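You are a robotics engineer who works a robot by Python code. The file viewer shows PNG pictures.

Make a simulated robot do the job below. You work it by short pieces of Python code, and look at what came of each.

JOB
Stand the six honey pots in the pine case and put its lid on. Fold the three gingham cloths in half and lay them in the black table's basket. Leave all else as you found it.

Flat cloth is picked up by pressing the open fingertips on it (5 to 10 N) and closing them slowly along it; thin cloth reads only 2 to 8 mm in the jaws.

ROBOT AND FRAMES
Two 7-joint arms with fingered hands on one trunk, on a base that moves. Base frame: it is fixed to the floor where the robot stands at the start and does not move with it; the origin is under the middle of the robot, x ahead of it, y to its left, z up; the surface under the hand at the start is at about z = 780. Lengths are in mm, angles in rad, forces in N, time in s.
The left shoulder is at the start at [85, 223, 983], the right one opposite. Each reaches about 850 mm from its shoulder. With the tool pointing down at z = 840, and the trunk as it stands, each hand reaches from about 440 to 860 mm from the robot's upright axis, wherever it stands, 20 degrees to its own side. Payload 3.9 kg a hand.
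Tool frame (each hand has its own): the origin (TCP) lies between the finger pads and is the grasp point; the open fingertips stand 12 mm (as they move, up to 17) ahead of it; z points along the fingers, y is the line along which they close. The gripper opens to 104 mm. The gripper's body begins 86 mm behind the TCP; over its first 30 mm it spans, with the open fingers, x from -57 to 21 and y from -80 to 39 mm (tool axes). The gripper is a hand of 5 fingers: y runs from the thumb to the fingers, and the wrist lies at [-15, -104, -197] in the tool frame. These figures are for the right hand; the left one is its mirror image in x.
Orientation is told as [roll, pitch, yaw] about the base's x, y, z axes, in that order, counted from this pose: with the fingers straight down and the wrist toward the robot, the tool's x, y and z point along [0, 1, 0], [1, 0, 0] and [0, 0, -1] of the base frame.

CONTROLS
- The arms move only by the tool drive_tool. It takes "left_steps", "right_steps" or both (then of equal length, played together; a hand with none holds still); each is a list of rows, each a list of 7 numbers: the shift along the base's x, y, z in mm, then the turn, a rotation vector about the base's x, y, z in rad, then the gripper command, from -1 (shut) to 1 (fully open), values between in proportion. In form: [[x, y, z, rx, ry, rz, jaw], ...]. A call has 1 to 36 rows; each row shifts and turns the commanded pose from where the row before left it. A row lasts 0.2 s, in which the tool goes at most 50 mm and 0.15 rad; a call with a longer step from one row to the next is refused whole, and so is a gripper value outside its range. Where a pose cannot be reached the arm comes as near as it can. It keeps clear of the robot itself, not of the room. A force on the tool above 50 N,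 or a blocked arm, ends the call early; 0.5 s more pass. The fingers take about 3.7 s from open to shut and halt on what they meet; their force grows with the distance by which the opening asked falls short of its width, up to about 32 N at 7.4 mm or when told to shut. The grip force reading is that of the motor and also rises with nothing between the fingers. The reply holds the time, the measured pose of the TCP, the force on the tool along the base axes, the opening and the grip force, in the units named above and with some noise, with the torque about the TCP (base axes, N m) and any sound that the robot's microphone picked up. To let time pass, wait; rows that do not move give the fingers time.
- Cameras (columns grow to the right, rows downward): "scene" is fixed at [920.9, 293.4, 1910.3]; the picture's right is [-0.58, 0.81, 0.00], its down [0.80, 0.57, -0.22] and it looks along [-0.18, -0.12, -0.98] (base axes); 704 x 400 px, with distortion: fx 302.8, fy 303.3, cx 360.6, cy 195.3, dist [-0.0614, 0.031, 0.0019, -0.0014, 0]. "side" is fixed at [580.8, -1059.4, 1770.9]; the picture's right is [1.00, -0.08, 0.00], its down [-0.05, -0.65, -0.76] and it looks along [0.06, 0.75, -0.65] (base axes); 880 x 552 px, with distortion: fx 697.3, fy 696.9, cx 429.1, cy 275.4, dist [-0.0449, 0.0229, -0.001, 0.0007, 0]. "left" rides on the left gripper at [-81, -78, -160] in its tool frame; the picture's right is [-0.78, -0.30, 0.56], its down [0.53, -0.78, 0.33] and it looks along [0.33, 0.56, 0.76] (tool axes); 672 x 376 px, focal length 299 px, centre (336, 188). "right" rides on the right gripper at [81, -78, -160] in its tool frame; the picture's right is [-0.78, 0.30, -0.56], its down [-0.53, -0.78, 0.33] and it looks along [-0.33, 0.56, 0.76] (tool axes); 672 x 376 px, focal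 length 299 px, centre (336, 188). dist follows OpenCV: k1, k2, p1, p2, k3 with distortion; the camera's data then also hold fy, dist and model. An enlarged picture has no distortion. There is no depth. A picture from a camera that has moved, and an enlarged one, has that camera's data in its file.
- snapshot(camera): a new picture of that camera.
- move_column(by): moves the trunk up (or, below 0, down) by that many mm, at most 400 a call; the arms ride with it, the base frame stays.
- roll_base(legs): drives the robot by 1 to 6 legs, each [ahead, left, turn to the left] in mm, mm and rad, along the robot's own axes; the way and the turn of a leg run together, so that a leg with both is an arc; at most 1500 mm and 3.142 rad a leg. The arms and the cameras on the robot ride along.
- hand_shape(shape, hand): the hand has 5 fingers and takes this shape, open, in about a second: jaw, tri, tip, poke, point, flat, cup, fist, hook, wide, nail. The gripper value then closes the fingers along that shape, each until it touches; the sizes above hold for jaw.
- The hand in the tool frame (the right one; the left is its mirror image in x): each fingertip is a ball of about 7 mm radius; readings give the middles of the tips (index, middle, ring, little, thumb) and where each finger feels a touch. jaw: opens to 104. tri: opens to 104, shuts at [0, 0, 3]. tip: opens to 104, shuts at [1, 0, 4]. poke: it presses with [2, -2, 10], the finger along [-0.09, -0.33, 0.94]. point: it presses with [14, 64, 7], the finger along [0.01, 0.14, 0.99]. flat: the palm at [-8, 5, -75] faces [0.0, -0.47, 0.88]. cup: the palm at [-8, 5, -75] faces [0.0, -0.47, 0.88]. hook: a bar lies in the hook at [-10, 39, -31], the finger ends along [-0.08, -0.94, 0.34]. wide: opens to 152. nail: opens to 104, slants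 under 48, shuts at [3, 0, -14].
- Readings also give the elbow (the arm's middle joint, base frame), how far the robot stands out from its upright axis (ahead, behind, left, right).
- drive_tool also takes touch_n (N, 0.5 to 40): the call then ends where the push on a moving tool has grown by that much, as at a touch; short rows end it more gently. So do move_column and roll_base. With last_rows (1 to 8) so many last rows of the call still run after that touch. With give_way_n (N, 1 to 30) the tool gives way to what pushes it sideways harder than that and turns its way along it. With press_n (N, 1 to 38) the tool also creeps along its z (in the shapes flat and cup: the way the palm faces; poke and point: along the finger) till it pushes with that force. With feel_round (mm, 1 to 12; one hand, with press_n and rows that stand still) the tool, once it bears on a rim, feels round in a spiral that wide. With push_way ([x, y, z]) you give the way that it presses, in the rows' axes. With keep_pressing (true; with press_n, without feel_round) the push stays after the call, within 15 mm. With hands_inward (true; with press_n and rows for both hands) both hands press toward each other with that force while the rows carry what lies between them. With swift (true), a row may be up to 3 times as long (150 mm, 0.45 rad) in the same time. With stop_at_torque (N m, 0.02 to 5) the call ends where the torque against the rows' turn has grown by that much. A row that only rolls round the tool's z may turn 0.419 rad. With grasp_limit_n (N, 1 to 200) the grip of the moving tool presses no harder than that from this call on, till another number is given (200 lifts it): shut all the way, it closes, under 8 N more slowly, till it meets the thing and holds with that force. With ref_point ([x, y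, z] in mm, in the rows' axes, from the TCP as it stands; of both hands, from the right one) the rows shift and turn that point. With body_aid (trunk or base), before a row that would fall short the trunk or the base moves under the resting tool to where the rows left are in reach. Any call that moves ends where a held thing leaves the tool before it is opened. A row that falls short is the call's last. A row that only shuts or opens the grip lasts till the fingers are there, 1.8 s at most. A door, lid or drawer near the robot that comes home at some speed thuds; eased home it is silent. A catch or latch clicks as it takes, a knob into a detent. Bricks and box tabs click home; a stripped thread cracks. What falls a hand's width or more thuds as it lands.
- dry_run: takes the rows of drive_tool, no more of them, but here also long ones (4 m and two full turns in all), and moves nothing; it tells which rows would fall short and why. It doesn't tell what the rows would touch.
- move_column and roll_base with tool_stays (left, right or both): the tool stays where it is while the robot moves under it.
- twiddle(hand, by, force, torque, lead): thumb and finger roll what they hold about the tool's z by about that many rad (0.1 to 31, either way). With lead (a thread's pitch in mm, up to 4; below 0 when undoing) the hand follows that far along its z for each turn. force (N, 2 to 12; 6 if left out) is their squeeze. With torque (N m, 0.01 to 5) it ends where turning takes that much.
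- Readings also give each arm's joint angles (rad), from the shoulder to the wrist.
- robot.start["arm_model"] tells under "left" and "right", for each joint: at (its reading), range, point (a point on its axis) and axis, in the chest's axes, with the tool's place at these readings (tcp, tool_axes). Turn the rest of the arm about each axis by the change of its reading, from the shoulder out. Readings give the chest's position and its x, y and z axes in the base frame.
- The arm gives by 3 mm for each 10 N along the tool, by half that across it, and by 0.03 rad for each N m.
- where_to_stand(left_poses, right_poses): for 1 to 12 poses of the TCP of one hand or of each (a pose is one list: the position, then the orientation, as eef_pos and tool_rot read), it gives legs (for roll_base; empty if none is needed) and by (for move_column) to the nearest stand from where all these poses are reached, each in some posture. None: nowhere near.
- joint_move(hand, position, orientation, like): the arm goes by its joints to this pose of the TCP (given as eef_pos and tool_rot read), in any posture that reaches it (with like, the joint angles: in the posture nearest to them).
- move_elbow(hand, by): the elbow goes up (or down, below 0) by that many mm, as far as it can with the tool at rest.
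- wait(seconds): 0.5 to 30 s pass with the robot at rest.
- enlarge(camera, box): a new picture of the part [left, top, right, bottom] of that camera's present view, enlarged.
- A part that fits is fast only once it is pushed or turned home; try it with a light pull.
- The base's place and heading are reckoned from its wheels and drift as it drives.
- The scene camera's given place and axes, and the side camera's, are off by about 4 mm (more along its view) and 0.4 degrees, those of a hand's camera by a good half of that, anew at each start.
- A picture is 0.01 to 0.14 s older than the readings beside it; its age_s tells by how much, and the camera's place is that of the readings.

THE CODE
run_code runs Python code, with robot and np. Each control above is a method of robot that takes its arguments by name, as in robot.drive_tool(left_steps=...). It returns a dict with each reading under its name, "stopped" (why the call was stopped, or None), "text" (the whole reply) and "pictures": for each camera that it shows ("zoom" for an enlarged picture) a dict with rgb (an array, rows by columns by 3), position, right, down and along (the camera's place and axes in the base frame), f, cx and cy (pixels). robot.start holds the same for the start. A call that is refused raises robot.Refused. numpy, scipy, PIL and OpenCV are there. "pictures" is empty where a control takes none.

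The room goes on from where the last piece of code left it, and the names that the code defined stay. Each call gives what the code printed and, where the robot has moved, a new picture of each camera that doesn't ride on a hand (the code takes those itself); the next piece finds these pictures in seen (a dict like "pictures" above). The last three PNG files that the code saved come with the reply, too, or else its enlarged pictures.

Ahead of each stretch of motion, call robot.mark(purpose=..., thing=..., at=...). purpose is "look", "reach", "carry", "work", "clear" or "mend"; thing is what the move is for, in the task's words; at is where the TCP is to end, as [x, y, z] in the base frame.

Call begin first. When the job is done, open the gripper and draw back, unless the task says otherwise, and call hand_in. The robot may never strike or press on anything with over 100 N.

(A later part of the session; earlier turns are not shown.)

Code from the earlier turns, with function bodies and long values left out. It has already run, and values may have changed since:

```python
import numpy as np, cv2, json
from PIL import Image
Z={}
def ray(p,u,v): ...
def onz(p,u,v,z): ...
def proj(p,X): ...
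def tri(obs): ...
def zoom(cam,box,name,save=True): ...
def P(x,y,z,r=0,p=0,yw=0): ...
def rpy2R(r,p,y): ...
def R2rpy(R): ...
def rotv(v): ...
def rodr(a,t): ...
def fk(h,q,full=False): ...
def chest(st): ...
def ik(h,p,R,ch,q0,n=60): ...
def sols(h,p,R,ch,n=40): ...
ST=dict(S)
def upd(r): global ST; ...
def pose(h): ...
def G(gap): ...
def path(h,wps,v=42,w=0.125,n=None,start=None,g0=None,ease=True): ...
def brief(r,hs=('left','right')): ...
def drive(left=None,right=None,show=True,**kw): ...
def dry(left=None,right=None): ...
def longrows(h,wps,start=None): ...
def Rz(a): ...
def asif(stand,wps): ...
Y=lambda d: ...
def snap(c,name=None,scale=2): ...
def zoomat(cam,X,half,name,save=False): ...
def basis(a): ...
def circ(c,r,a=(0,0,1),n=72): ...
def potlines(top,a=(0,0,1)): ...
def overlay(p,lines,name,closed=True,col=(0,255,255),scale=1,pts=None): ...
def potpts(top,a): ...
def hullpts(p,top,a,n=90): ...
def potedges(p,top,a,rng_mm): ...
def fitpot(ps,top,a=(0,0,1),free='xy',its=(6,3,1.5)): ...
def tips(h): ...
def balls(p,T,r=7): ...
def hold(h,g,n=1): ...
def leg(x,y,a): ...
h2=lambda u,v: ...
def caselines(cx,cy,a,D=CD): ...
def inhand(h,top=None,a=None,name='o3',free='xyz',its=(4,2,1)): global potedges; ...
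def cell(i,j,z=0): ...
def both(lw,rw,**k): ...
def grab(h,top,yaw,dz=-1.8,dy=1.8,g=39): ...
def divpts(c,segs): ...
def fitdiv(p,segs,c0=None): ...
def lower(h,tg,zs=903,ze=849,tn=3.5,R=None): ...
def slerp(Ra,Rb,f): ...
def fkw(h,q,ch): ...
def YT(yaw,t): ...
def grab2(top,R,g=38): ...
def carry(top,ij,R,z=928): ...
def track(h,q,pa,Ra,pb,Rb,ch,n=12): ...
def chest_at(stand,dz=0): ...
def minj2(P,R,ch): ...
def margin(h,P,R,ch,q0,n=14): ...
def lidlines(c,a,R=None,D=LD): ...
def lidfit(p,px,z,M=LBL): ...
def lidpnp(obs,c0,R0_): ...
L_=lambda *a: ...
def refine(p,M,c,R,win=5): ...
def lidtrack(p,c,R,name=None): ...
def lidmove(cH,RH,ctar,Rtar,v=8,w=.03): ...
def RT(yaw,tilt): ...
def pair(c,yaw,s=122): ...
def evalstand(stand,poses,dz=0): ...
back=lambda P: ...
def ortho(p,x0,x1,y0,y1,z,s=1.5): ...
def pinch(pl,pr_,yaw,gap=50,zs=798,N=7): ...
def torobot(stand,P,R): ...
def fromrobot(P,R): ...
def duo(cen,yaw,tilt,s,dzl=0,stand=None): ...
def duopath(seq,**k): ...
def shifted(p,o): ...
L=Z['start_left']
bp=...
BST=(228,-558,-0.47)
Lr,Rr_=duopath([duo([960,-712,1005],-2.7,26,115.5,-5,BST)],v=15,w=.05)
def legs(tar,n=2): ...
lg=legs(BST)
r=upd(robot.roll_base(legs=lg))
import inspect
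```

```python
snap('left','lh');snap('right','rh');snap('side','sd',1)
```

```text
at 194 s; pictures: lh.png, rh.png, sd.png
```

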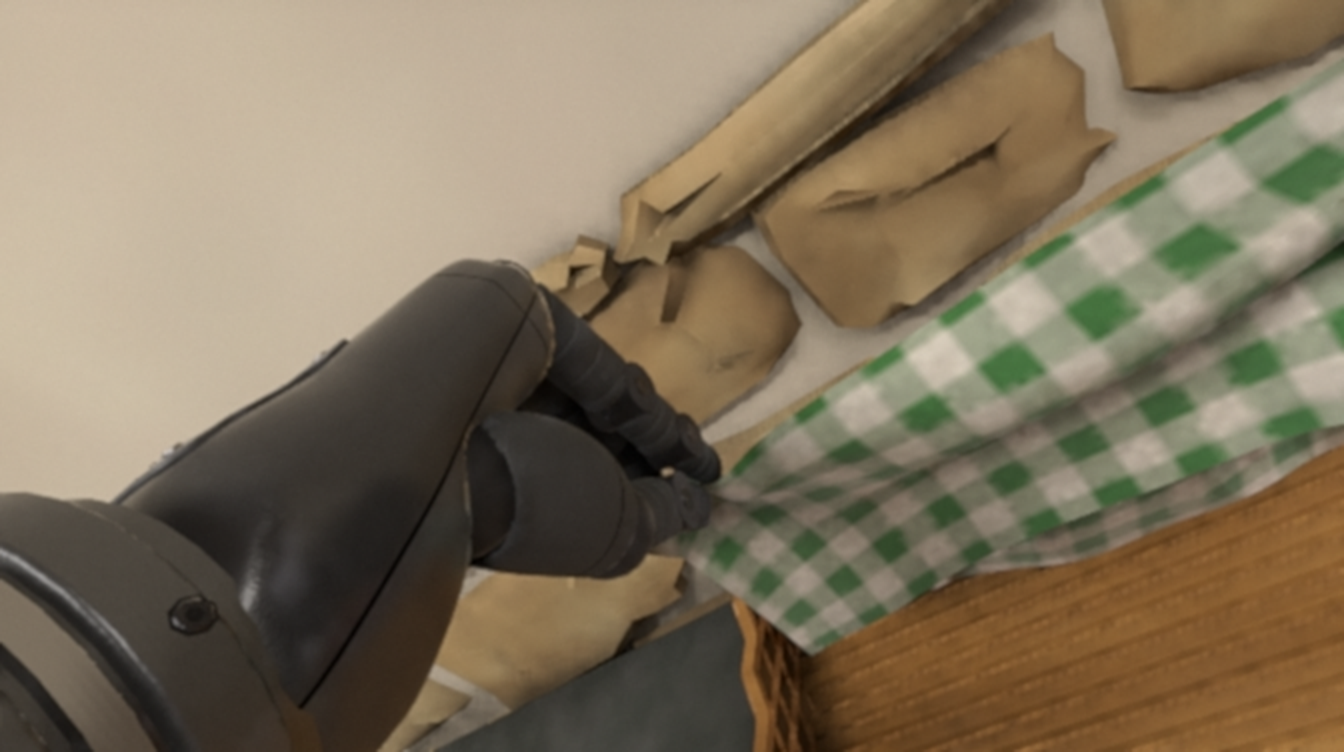

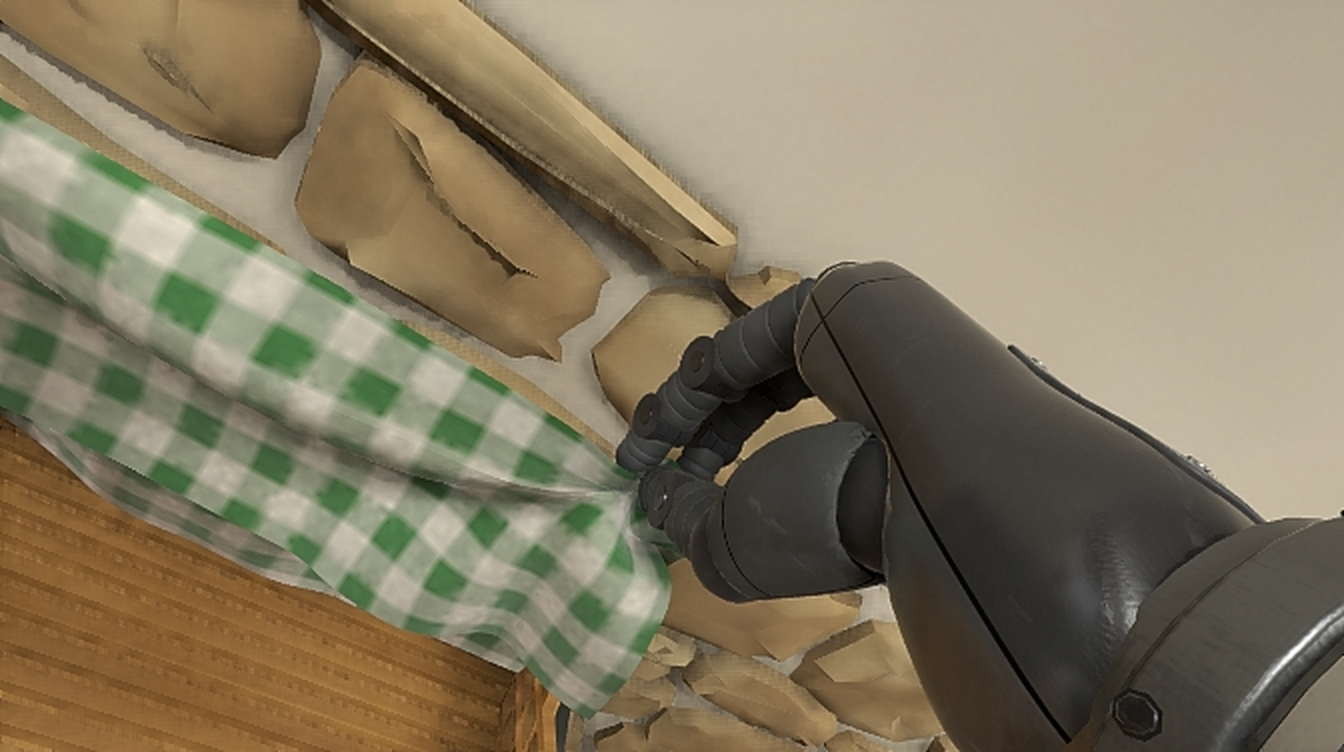

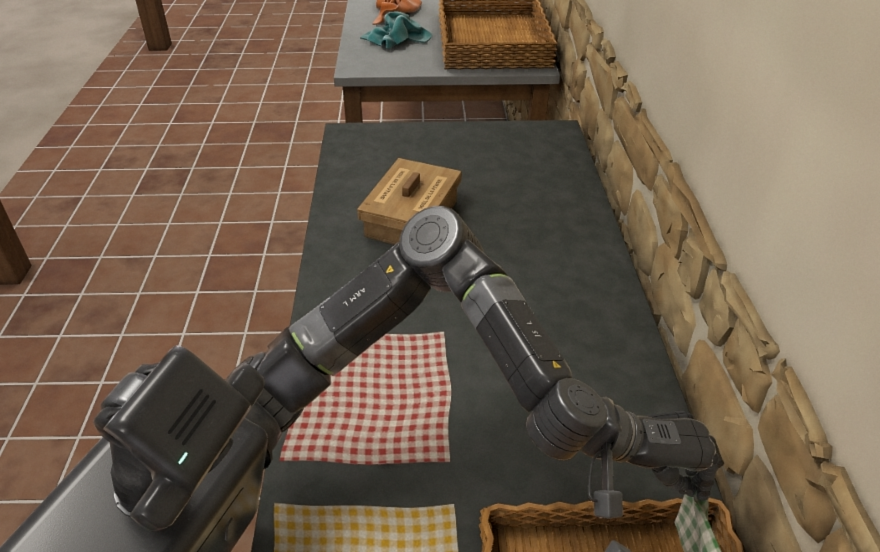

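```python
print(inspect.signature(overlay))
rim=np.array([(692,-892,833),(709,-517,833),(1057,-534,833),(1039,-910,833)],float)
def drawpoly(p,P,im,sc,col,closed=True):
    P=np.array(P,float);Q=np.r_[P,P[:1]] if closed else P
    pts=np.concatenate([np.linspace(Q[i],Q[i+1],40) for i in range(len(Q)-1)])
    ok=(pts-p['position'])@p['along']>20
    uv=proj(p,pts)
    for (u,v),o in zip(uv,ok):
        if o and abs(u)<3000 and abs(v)<3000: cv2.circle(im,(int((u+.5)*sc),int((v+.5)*sc)),2,col,-1)
for n in('lh','rh'):
    p=Z[n];im=np.array(Image.fromarray(p['rgb']).resize((1344,752),Image.LANCZOS));drawpoly(p,rim,im,2,(0,255,255));Image.fromarray(im).save(n+'o.png')
p=snap('scene','sc');
```

```text
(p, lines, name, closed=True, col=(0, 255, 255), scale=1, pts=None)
at 194 s; pictures: lho.png, rho.png, sc.png
```

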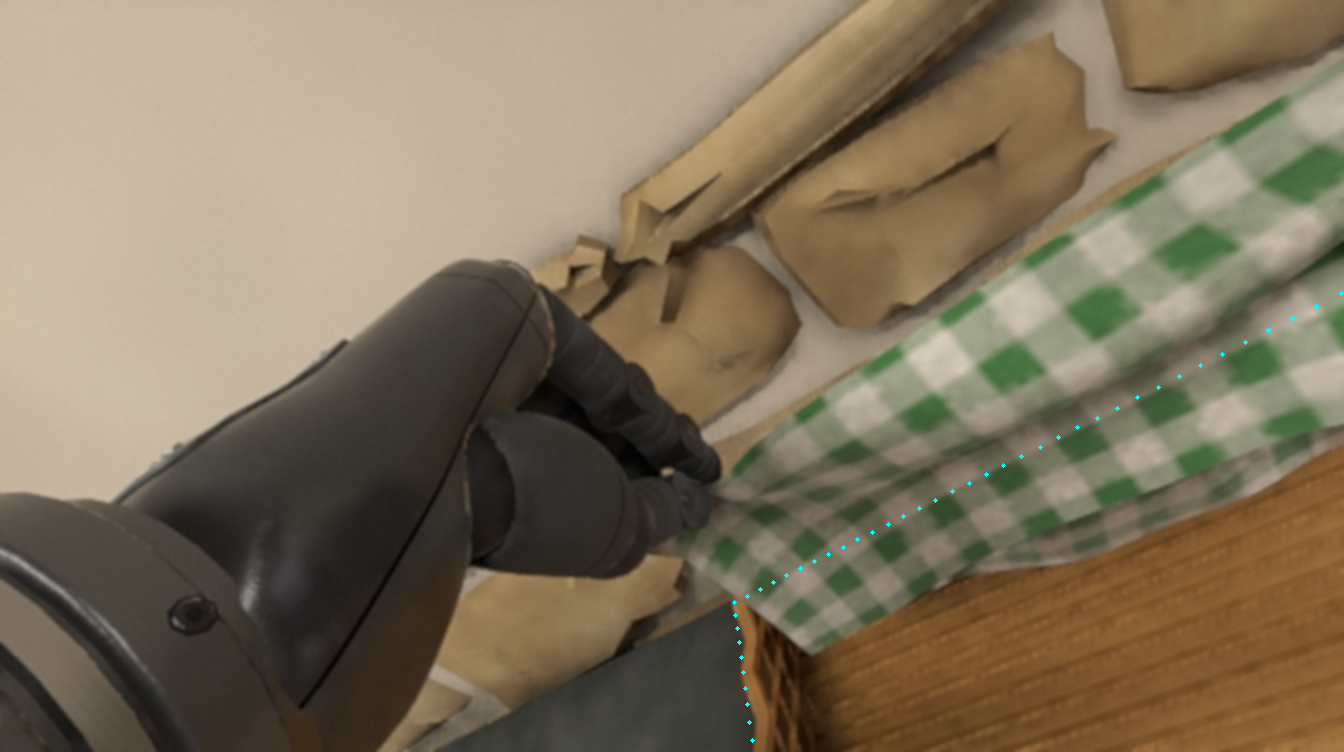

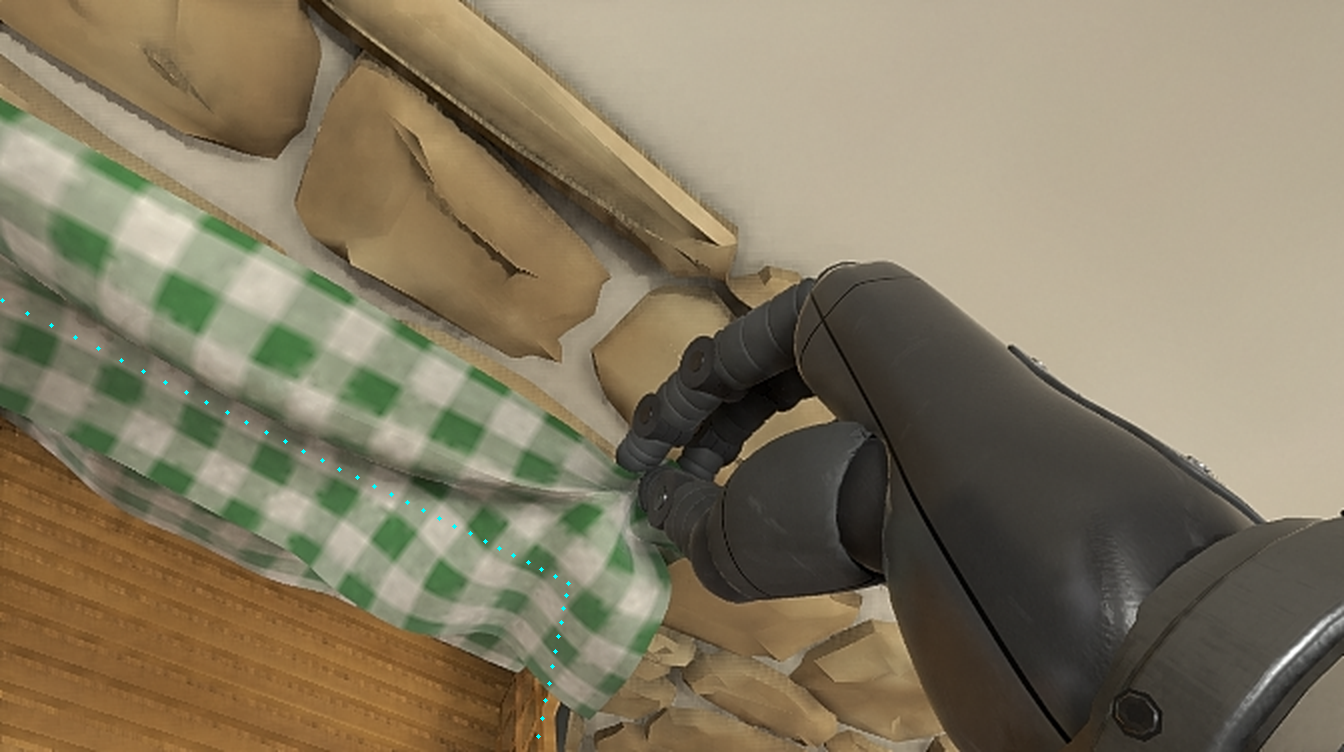

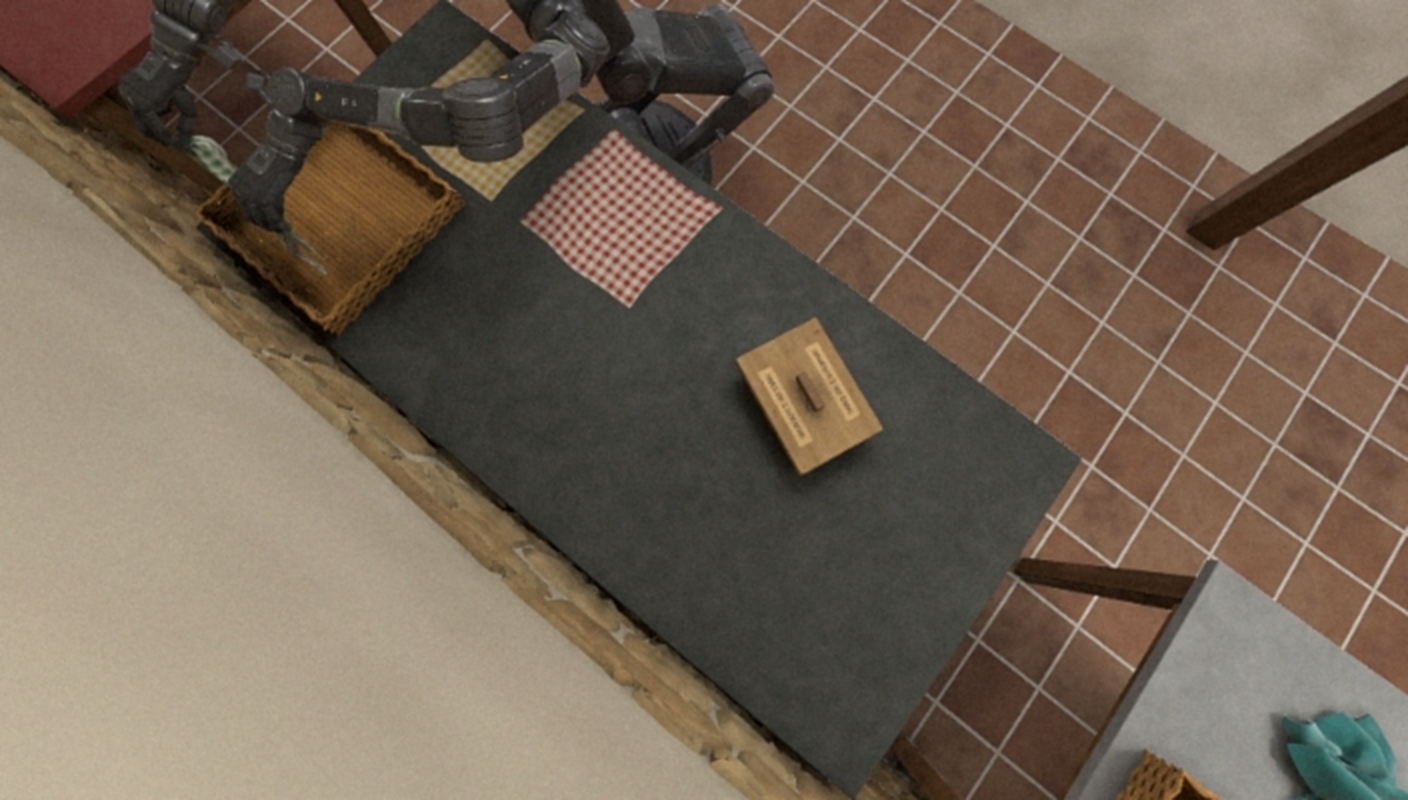

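```python
def onx(p,u,v,x):
    o,d=ray(p,u,v); return o+d*(x-o[0])/d[0]
for x in (930,950,970):
    print(x,onx(Z['lh'],*h2(812,652),x).round(),onx(Z['rh'],*h2(595,716),x).round(),onx(Z['rh'],*h2(520,670),x).round())
s=115.5
seq=[duo([964,-718,928],-2.7,26,s,-3),duo([935,-714,891],-2.7,24,s,-2),duo([880,-712,848],-2.7,22,s,-1),duo([822,-709,808],-2.7,20,s,0)]
Lr,Rr_=duopath(seq,v=16,w=.06);print(len(Lr));print(robot.dry_run(left_steps=Lr,right_steps=Rr_)['text'])
```

```text
930 [ 930. -620.  944.] [ 930. -893.  902.] [ 930. -851.  914.]
950 [ 950. -608.  914.] [ 950. -916.  866.] [ 950. -867.  880.]
970 [ 970. -596.  884.] [ 970. -939.  830.] [ 970. -883.  846.]
19
every row is in reach
left fingertips at the last pose, as now bent (base frame): [[831.0, -600.0, 806.0], [832.0, -581.0, 806.0], [829.0, -566.0, 808.0], [827.0, -550.0, 820.0], [823.0, -591.0, 803.0]]
right fingertips at the last pose, as now bent (base frame): [[823.0, -813.0, 807.0], [825.0, -833.0, 808.0], [788.0, -848.0, 867.0], [786.0, -860.0, 872.0], [817.0, -824.0, 808.0]]
at 194 s; pictures: scene, side
```

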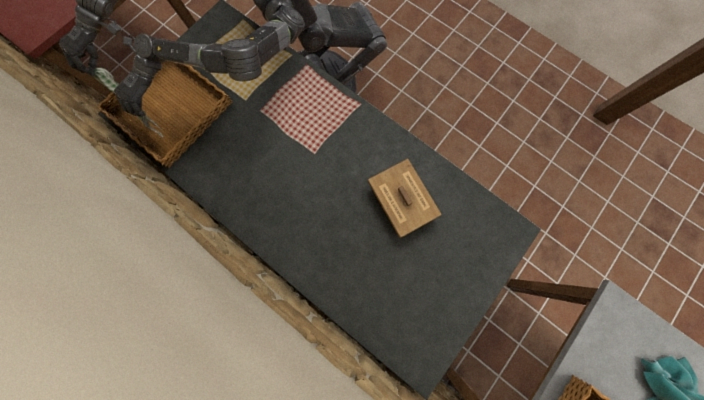

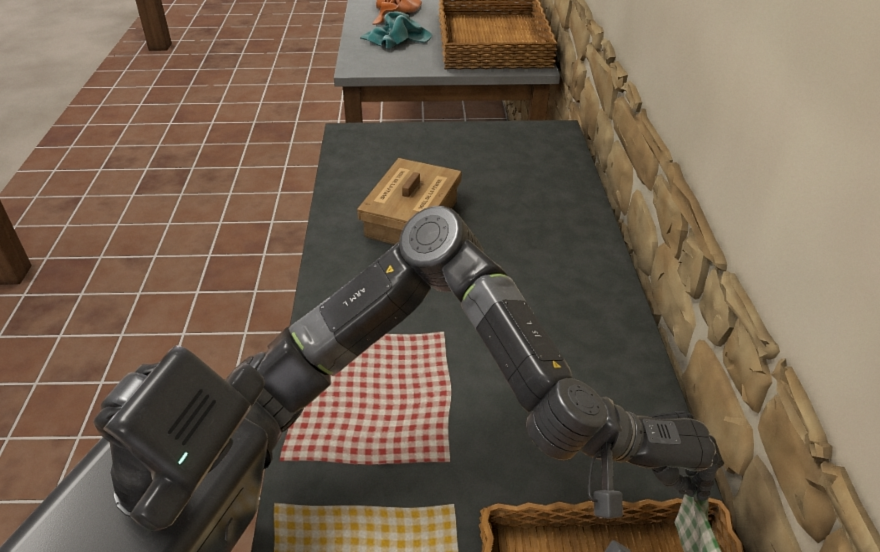

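```python
print(tri([(Z['a'],472,482),(Z['lh'],*h2(812,652))]))
zoom('side',[640,460,786,552],'a')
zoom('scene',[70,45,190,150],'b')
```

```text
(array([ 947.5, -609.9,  916.8]), [0.6, 0.6])
at 194 s; pictures: a.png, b.png
```

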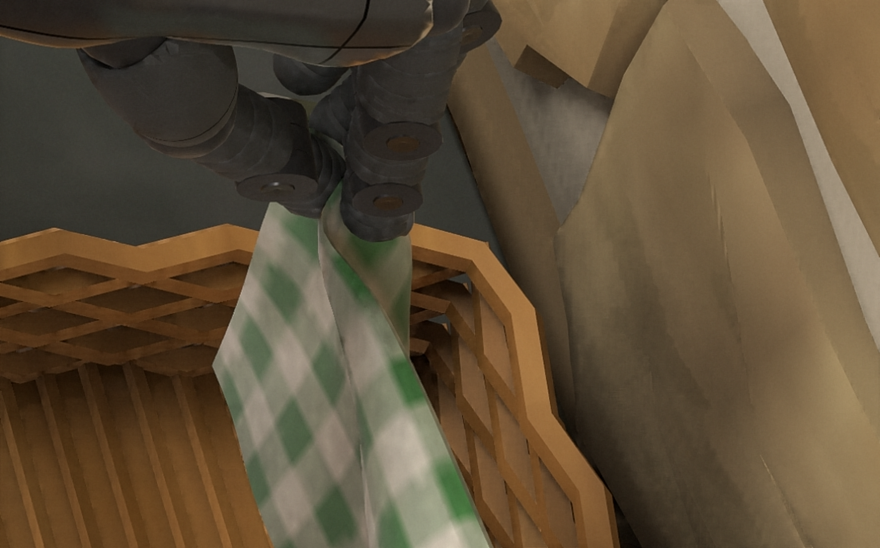

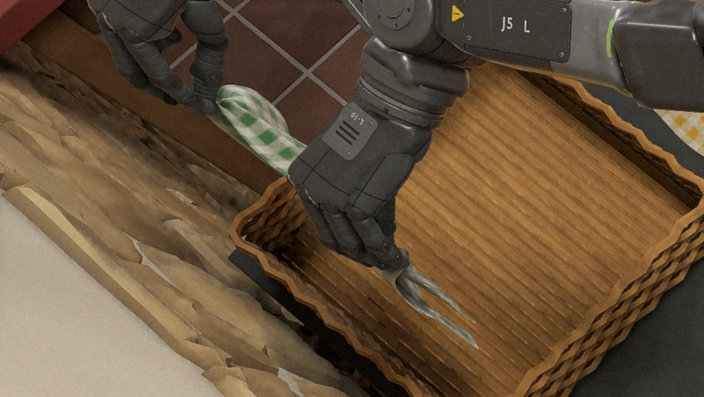

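```python
seq=[duo([961,-712,975],-2.7,26,s,-4),duo([966,-706,928],-2.7,26,s,-3),duo([938,-705,888],-2.7,24,s,-2),duo([884,-704,846],-2.7,22,s,-1),duo([826,-703,810],-2.7,20,s,0)]
Lr,Rr_=duopath(seq,v=16,w=.06);tx=robot.dry_run(left_steps=Lr,right_steps=Rr_)['text'];print(len(Lr),tx)
if 'every row' in tx:
    robot.mark(purpose='carry',thing='green gingham cloth',at=[826,-703,810])
    drive(Lr,Rr_)
    snap('left','lh');snap('right','rh');zoom('scene',[70,45,240,175],'b')
```

```text
19 every row is in reach
left fingertips at the last pose, as now bent (base frame): [[835.0, -595.0, 807.0], [836.0, -575.0, 807.0], [833.0, -561.0, 810.0], [831.0, -545.0, 822.0], [827.0, -586.0, 805.0]]
right fingertips at the last pose, as now bent (base frame): [[827.0, -807.0, 809.0], [829.0, -827.0, 810.0], [792.0, -842.0, 869.0], [790.0, -854.0, 874.0], [821.0, -818.0, 810.0]]
t 198.5 stopped: None
left [831.2, -587.1, 810.5] [0.0, -0.349, -0.045] F [-0.2, -0.8, 0.2] M [-0.01, 0.0, 0.01] gap 0.0 grip 14.7 q [-0.735, 2.314, 0.773, 2.264, 0.649, -1.401, 2.063]
right [821.2, -817.9, 810.2] [0.002, -0.347, -0.049] F [0.0, 0.5, 0.4] M [0.0, 0.02, 0.02] gap 1.5 grip 31.3 q [1.84, 0.339, -1.674, 1.644, -2.498, 0.935, -1.901]
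  > left_touch: [-, -, -, [54.2, 9.5, -27.9], -]
  > left joints allow a turn about the tool's z of: [1.396, -1.222]
  > right joints allow a turn about the tool's z of: [2.269, -0.524]
at 199 s; pictures: scene, side, lh.png, rh.png, b.png
```

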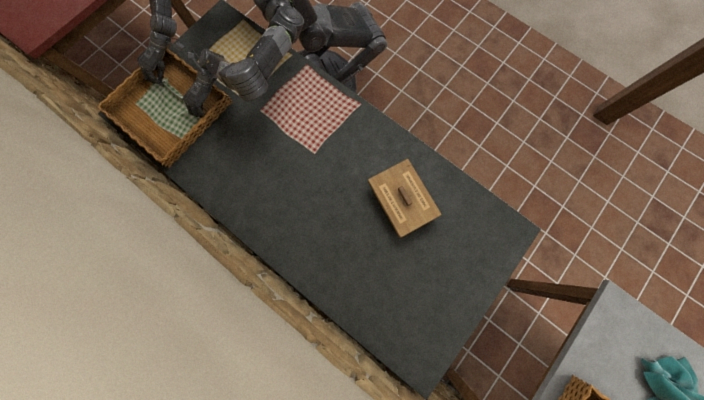

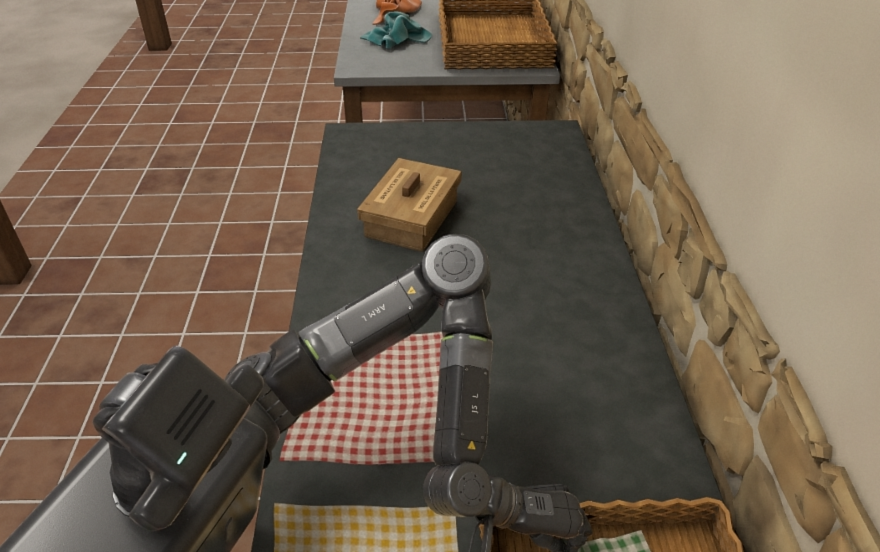

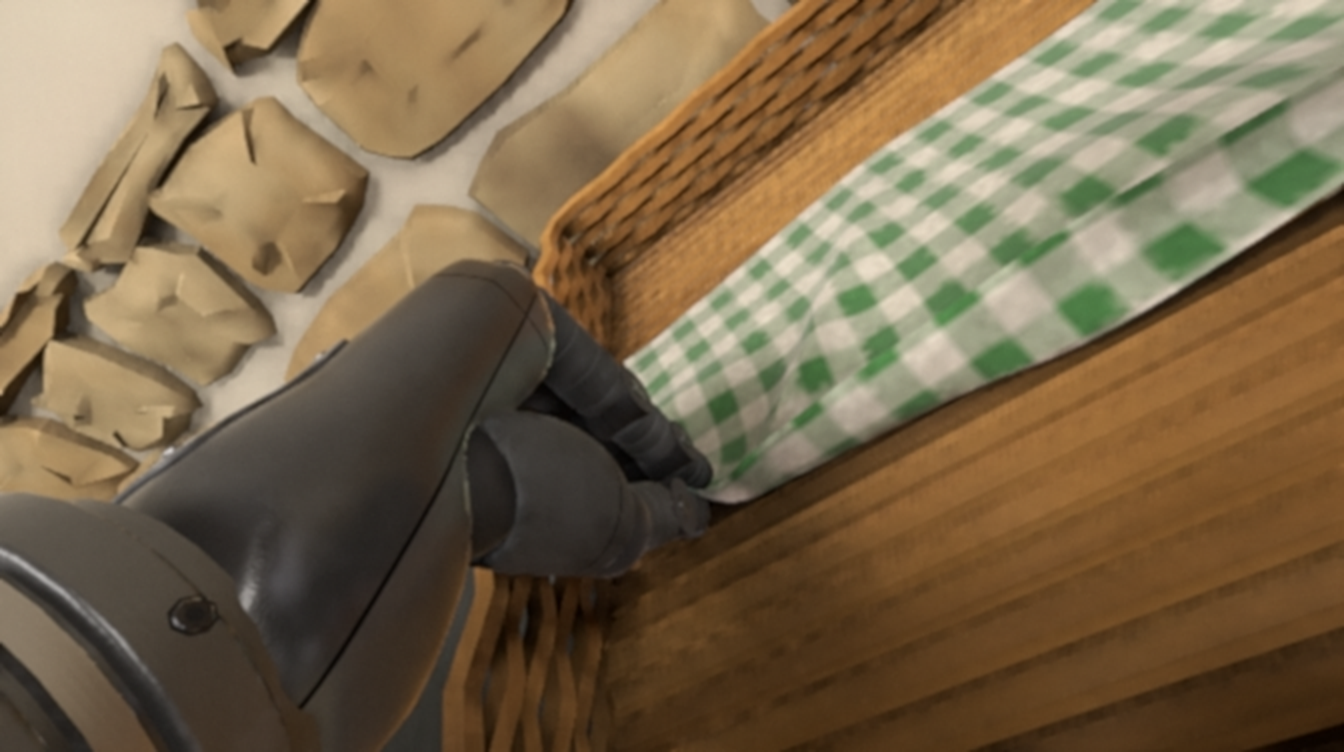

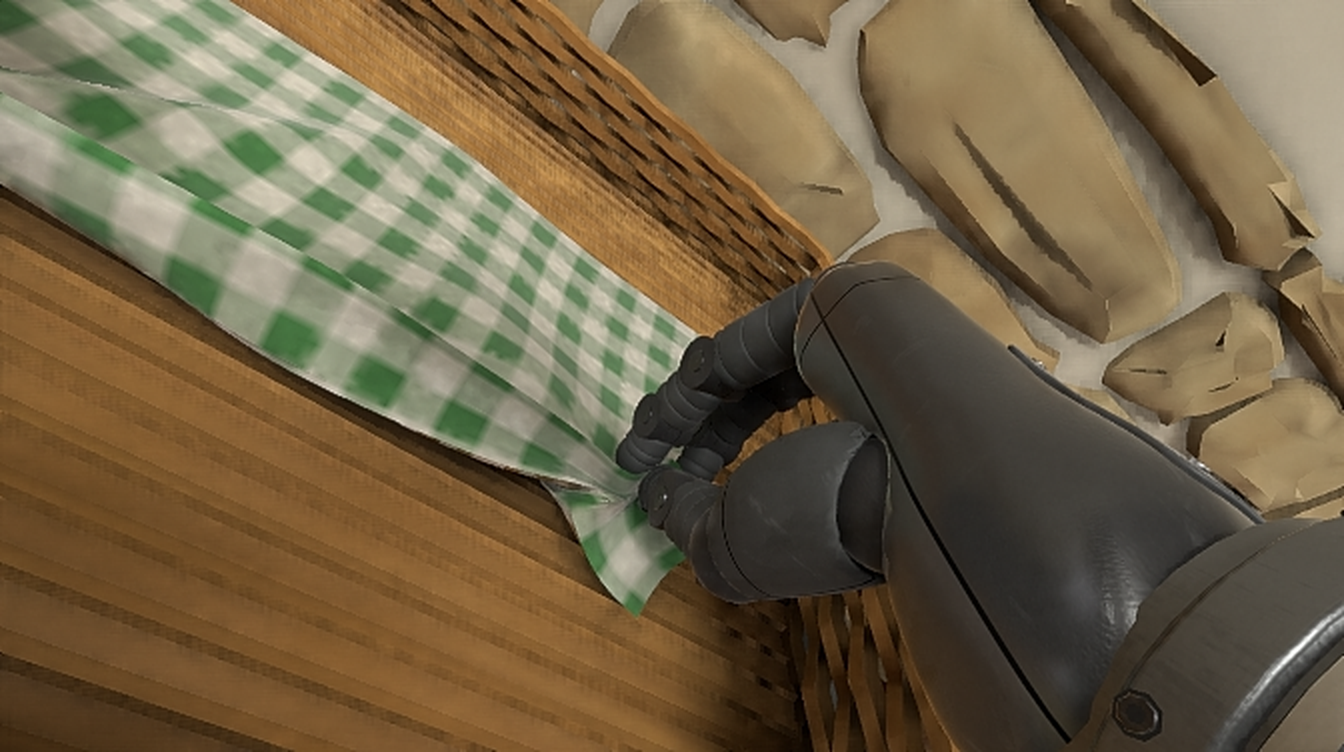

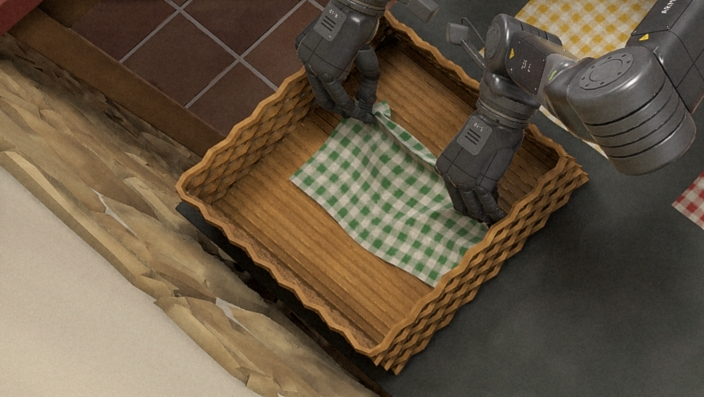

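```python
print(onz(Z['rh'],*h2(635,615),792).round(),onz(Z['rh'],*h2(545,482),792).round(),onz(Z['rh'],*h2(683,560),792).round())
zoom('right',[220,180,400,320],'a')
zoom('left',[290,150,450,280],'c')
zoom('scene',[130,65,200,125],'b')
print(ST['left_fingertips'],ST['right_fingertips'])
```

```text
[ 789. -824.  792.] [ 818. -786.  792.] [ 815. -841.  792.]
[[-3.1, 3.1, 4.2], [11.6, 4.5, 4.8], [27.0, -0.5, -0.6], [42.4, 1.9, -12.1], [4.4, -8.2, 4.2]] [[11.1, 4.5, 2.9], [-9.1, 7.7, 2.4], [-24.9, -4.5, -64.6], [-37.3, -5.5, -70.4], [-0.2, -0.6, -0.4]]
at 199 s; pictures: a.png, c.png, b.png
```

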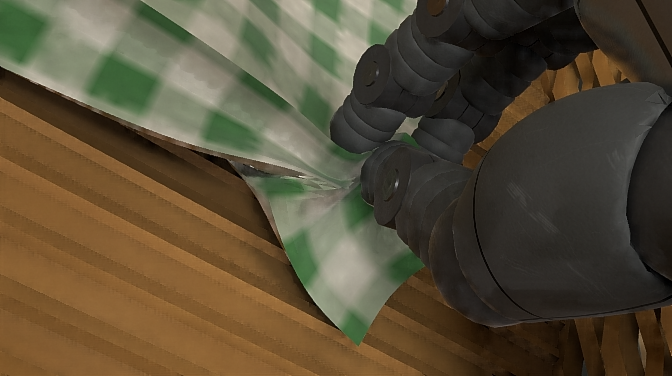

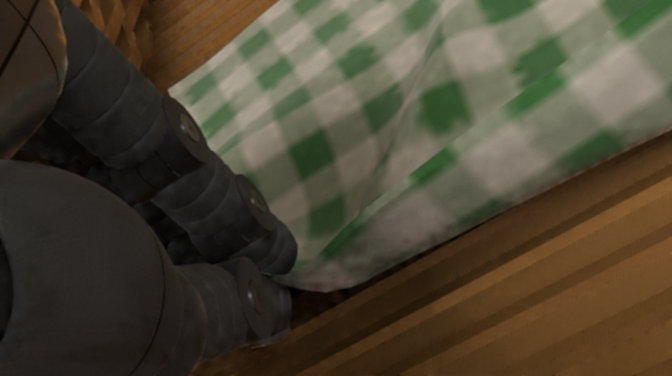

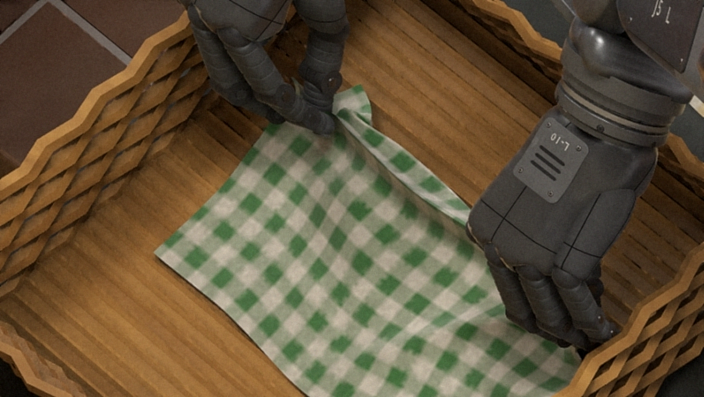

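```python
p=zoom('scene',[100,55,215,165],'b',False)
im=ortho(p,690,1070,-920,-500,790,s=2.2);Image.fromarray(im).save('o1.png')
im=ortho(Z['lh'],690,1070,-920,-500,790,s=2.2);Image.fromarray(im).save('o2.png')
im=ortho(Z['rh'],690,1070,-920,-500,790,s=2.2);Image.fromarray(im).save('o3.png')
```

```text
at 199 s; pictures: o1.png, o2.png, o3.png
```

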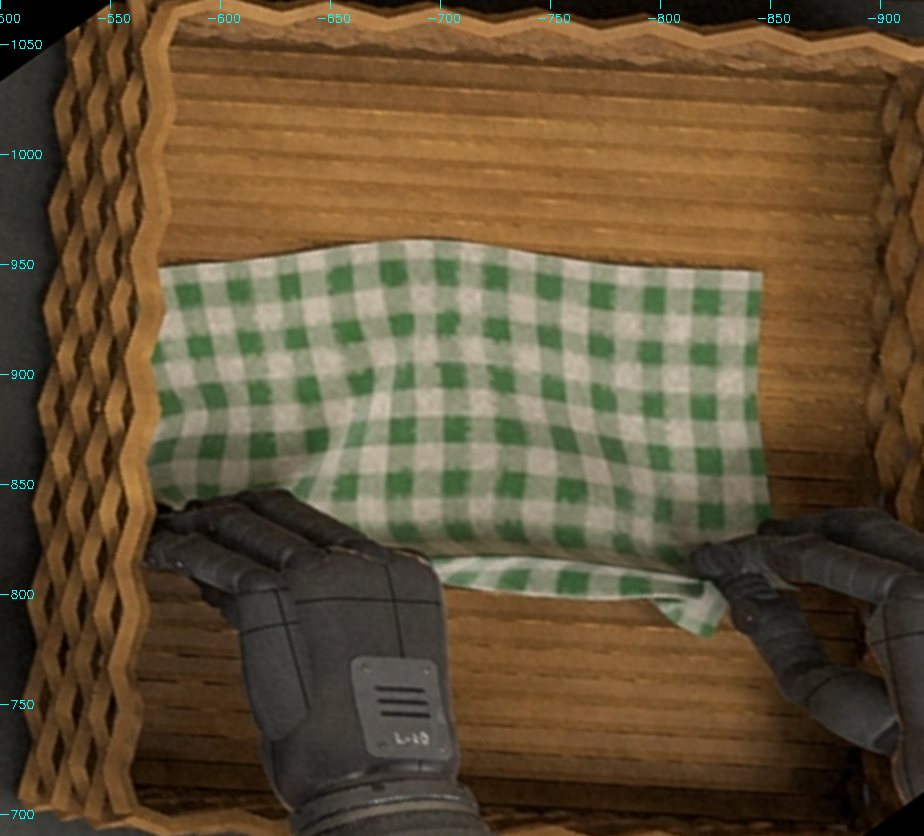

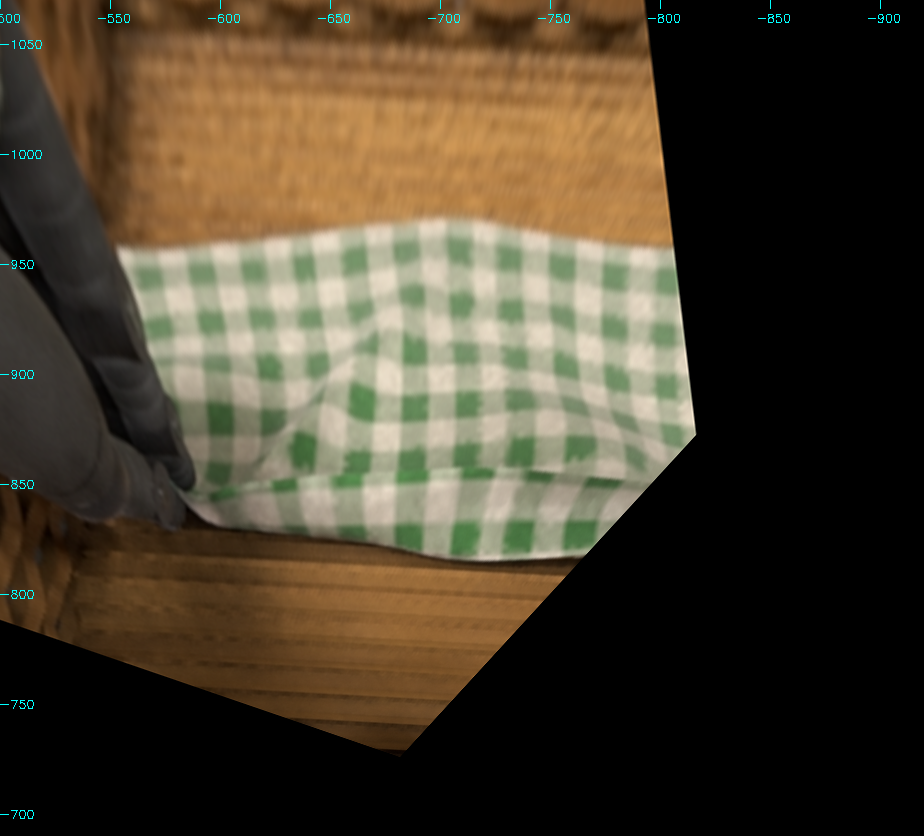

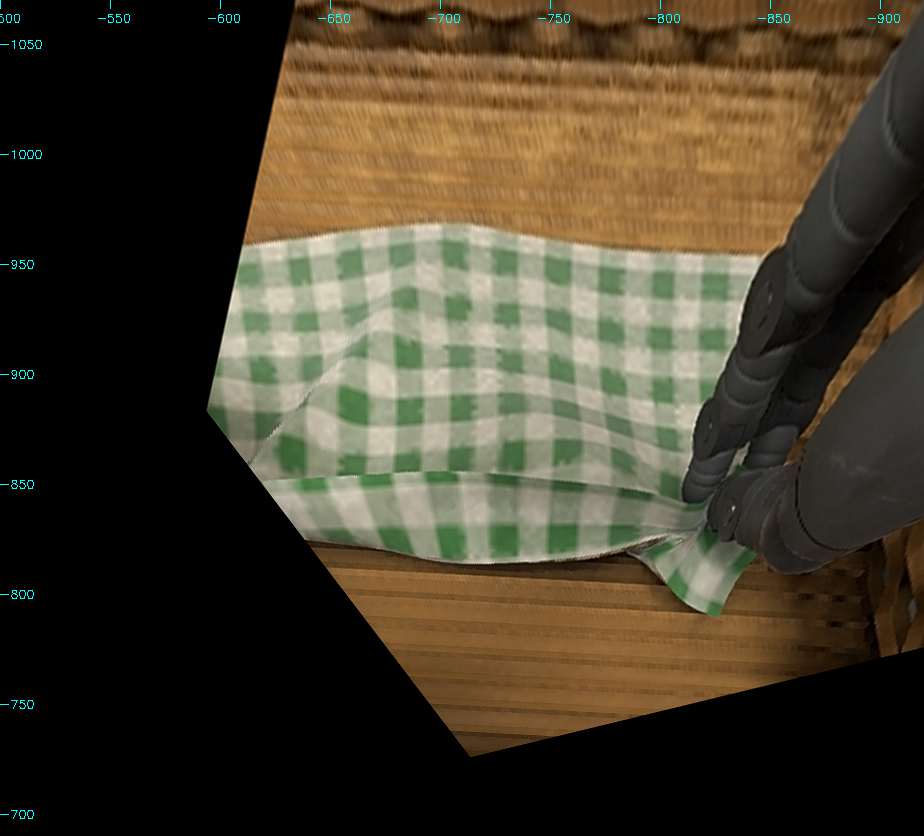

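```python
s=114
c1=[912,-717,850]
a1=duo([835,-708,850],-2,14,s);a2=duo([905,-717,868],-1,0,s)
Lr,Rr_=both([(*a1[0],G(45)),(*a2[0],G(56))],[(*a1[1],G(45)),(*a2[1],G(56))],v=30,w=.1,g0=G(30))
Lr=hold('',G(30),1)+Lr;Rr_=hold('',G(30),1)+Rr_
print(robot.dry_run(left_steps=Lr,right_steps=Rr_)['text'])
for h,i in(('left',0),('right',1)):
    for cen,tl in(([915,-717,800],0),([915,-717,1090],10),([950,-720,1040],15),([930,-720,812],0),([830,-716,900],0)):
        P,R=duo(cen,-1,tl,s)[i];print(h,cen,margin(h,P,R,chest(ST),ST[h+'_joint angles']))
```

```text
every row is in reach
left fingertips at the last pose, as now bent (base frame): [[911.0, -607.0, 864.0], [913.0, -592.0, 863.0], [908.0, -577.0, 868.0], [910.0, -562.0, 880.0], [900.0, -599.0, 864.0]]
right fingertips at the last pose, as now bent (base frame): [[908.0, -820.0, 864.0], [910.0, -840.0, 864.0], [897.0, -856.0, 932.0], [897.0, -868.0, 937.0], [902.0, -831.0, 867.0]]
left [915, -717, 800] (0.23, array([-0.88,  2.33,  1.  ,  1.7 ,  1.17, -1.15,  1.47]))
left [915, -717, 1090] (0.15, array([-0.73,  2.42,  1.6 ,  1.43,  1.19, -1.68,  1.04]))
left [950, -720, 1040] (0.2, array([-0.83,  2.37,  1.55,  1.51,  1.06, -1.54,  1.11]))
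left [930, -720, 812] (0.21, array([-0.94,  2.33,  1.12,  1.63,  1.17, -1.2 ,  1.39]))
left [830, -716, 900] (0.32, array([-0.8 ,  2.24,  1.31,  1.96,  1.26, -1.53,  1.49]))
right [915, -717, 800] (0.2, array([ 1.92, -0.14, -1.78,  0.61, -1.54,  0.9 , -2.8 ]))
right [915, -717, 1090] (-1, array([ 2.3 , -0.23, -1.45,  0.3 , -1.53,  1.17, -2.97]))
right [950, -720, 1040] (-1, array([ 2.2 , -0.29, -1.45,  0.2 , -1.57,  1.  , -2.97]))
right [930, -720, 812] (-1, array([ 1.89, -0.27, -1.63,  0.32, -1.57,  0.95, -2.97]))
right [830, -716, 900] (0.52, array([ 2.16,  0.17, -1.74,  1.22, -1.61,  1.05, -2.48]))
at 199 s; pictures: scene, side
```

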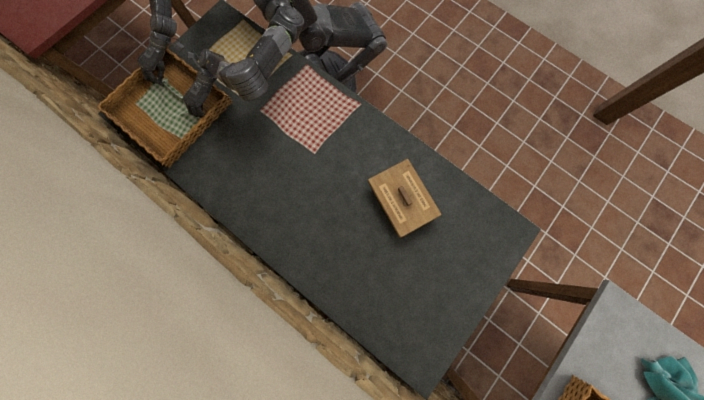

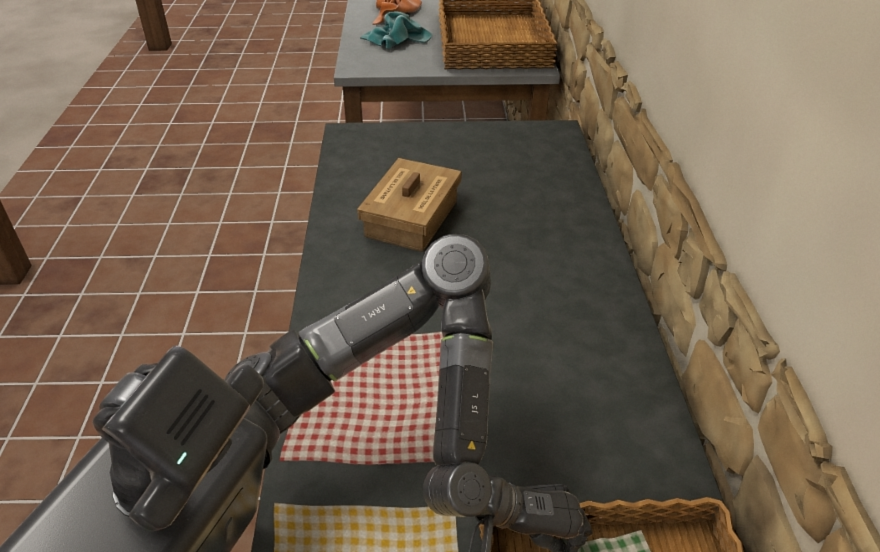

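```python
robot.mark(purpose='mend',thing='green gingham cloth',at=[905,-717,868])
drive(Lr,Rr_)
snap('left','lh');snap('right','rh');zoom('scene',[100,55,215,165],'b')
```

```text
t 201.5 stopped: None
left [907.4, -603.3, 867.7] [-0.005, -0.002, -0.019] F [-0.1, 0.0, 0.0] M [0.0, 0.0, 0.01] gap 54.5 grip 0.0 q [-0.667, 2.365, 0.909, 1.73, 1.323, -1.171, 1.433]
right [903.7, -831.1, 867.6] [-0.002, 0.0, -0.014] F [0.0, -0.1, 0.5] M [0.0, 0.01, 0.01] gap 55.2 grip 0.1 q [1.965, -0.075, -1.557, 0.707, -1.71, 1.056, -2.775]
  > left joints allow a turn about the tool's z of: [2.269, -0.873]
  > right joints allow a turn about the tool's z of: [0.698, 0.0]
at 202 s; pictures: scene, side, lh.png, rh.png, b.png
```

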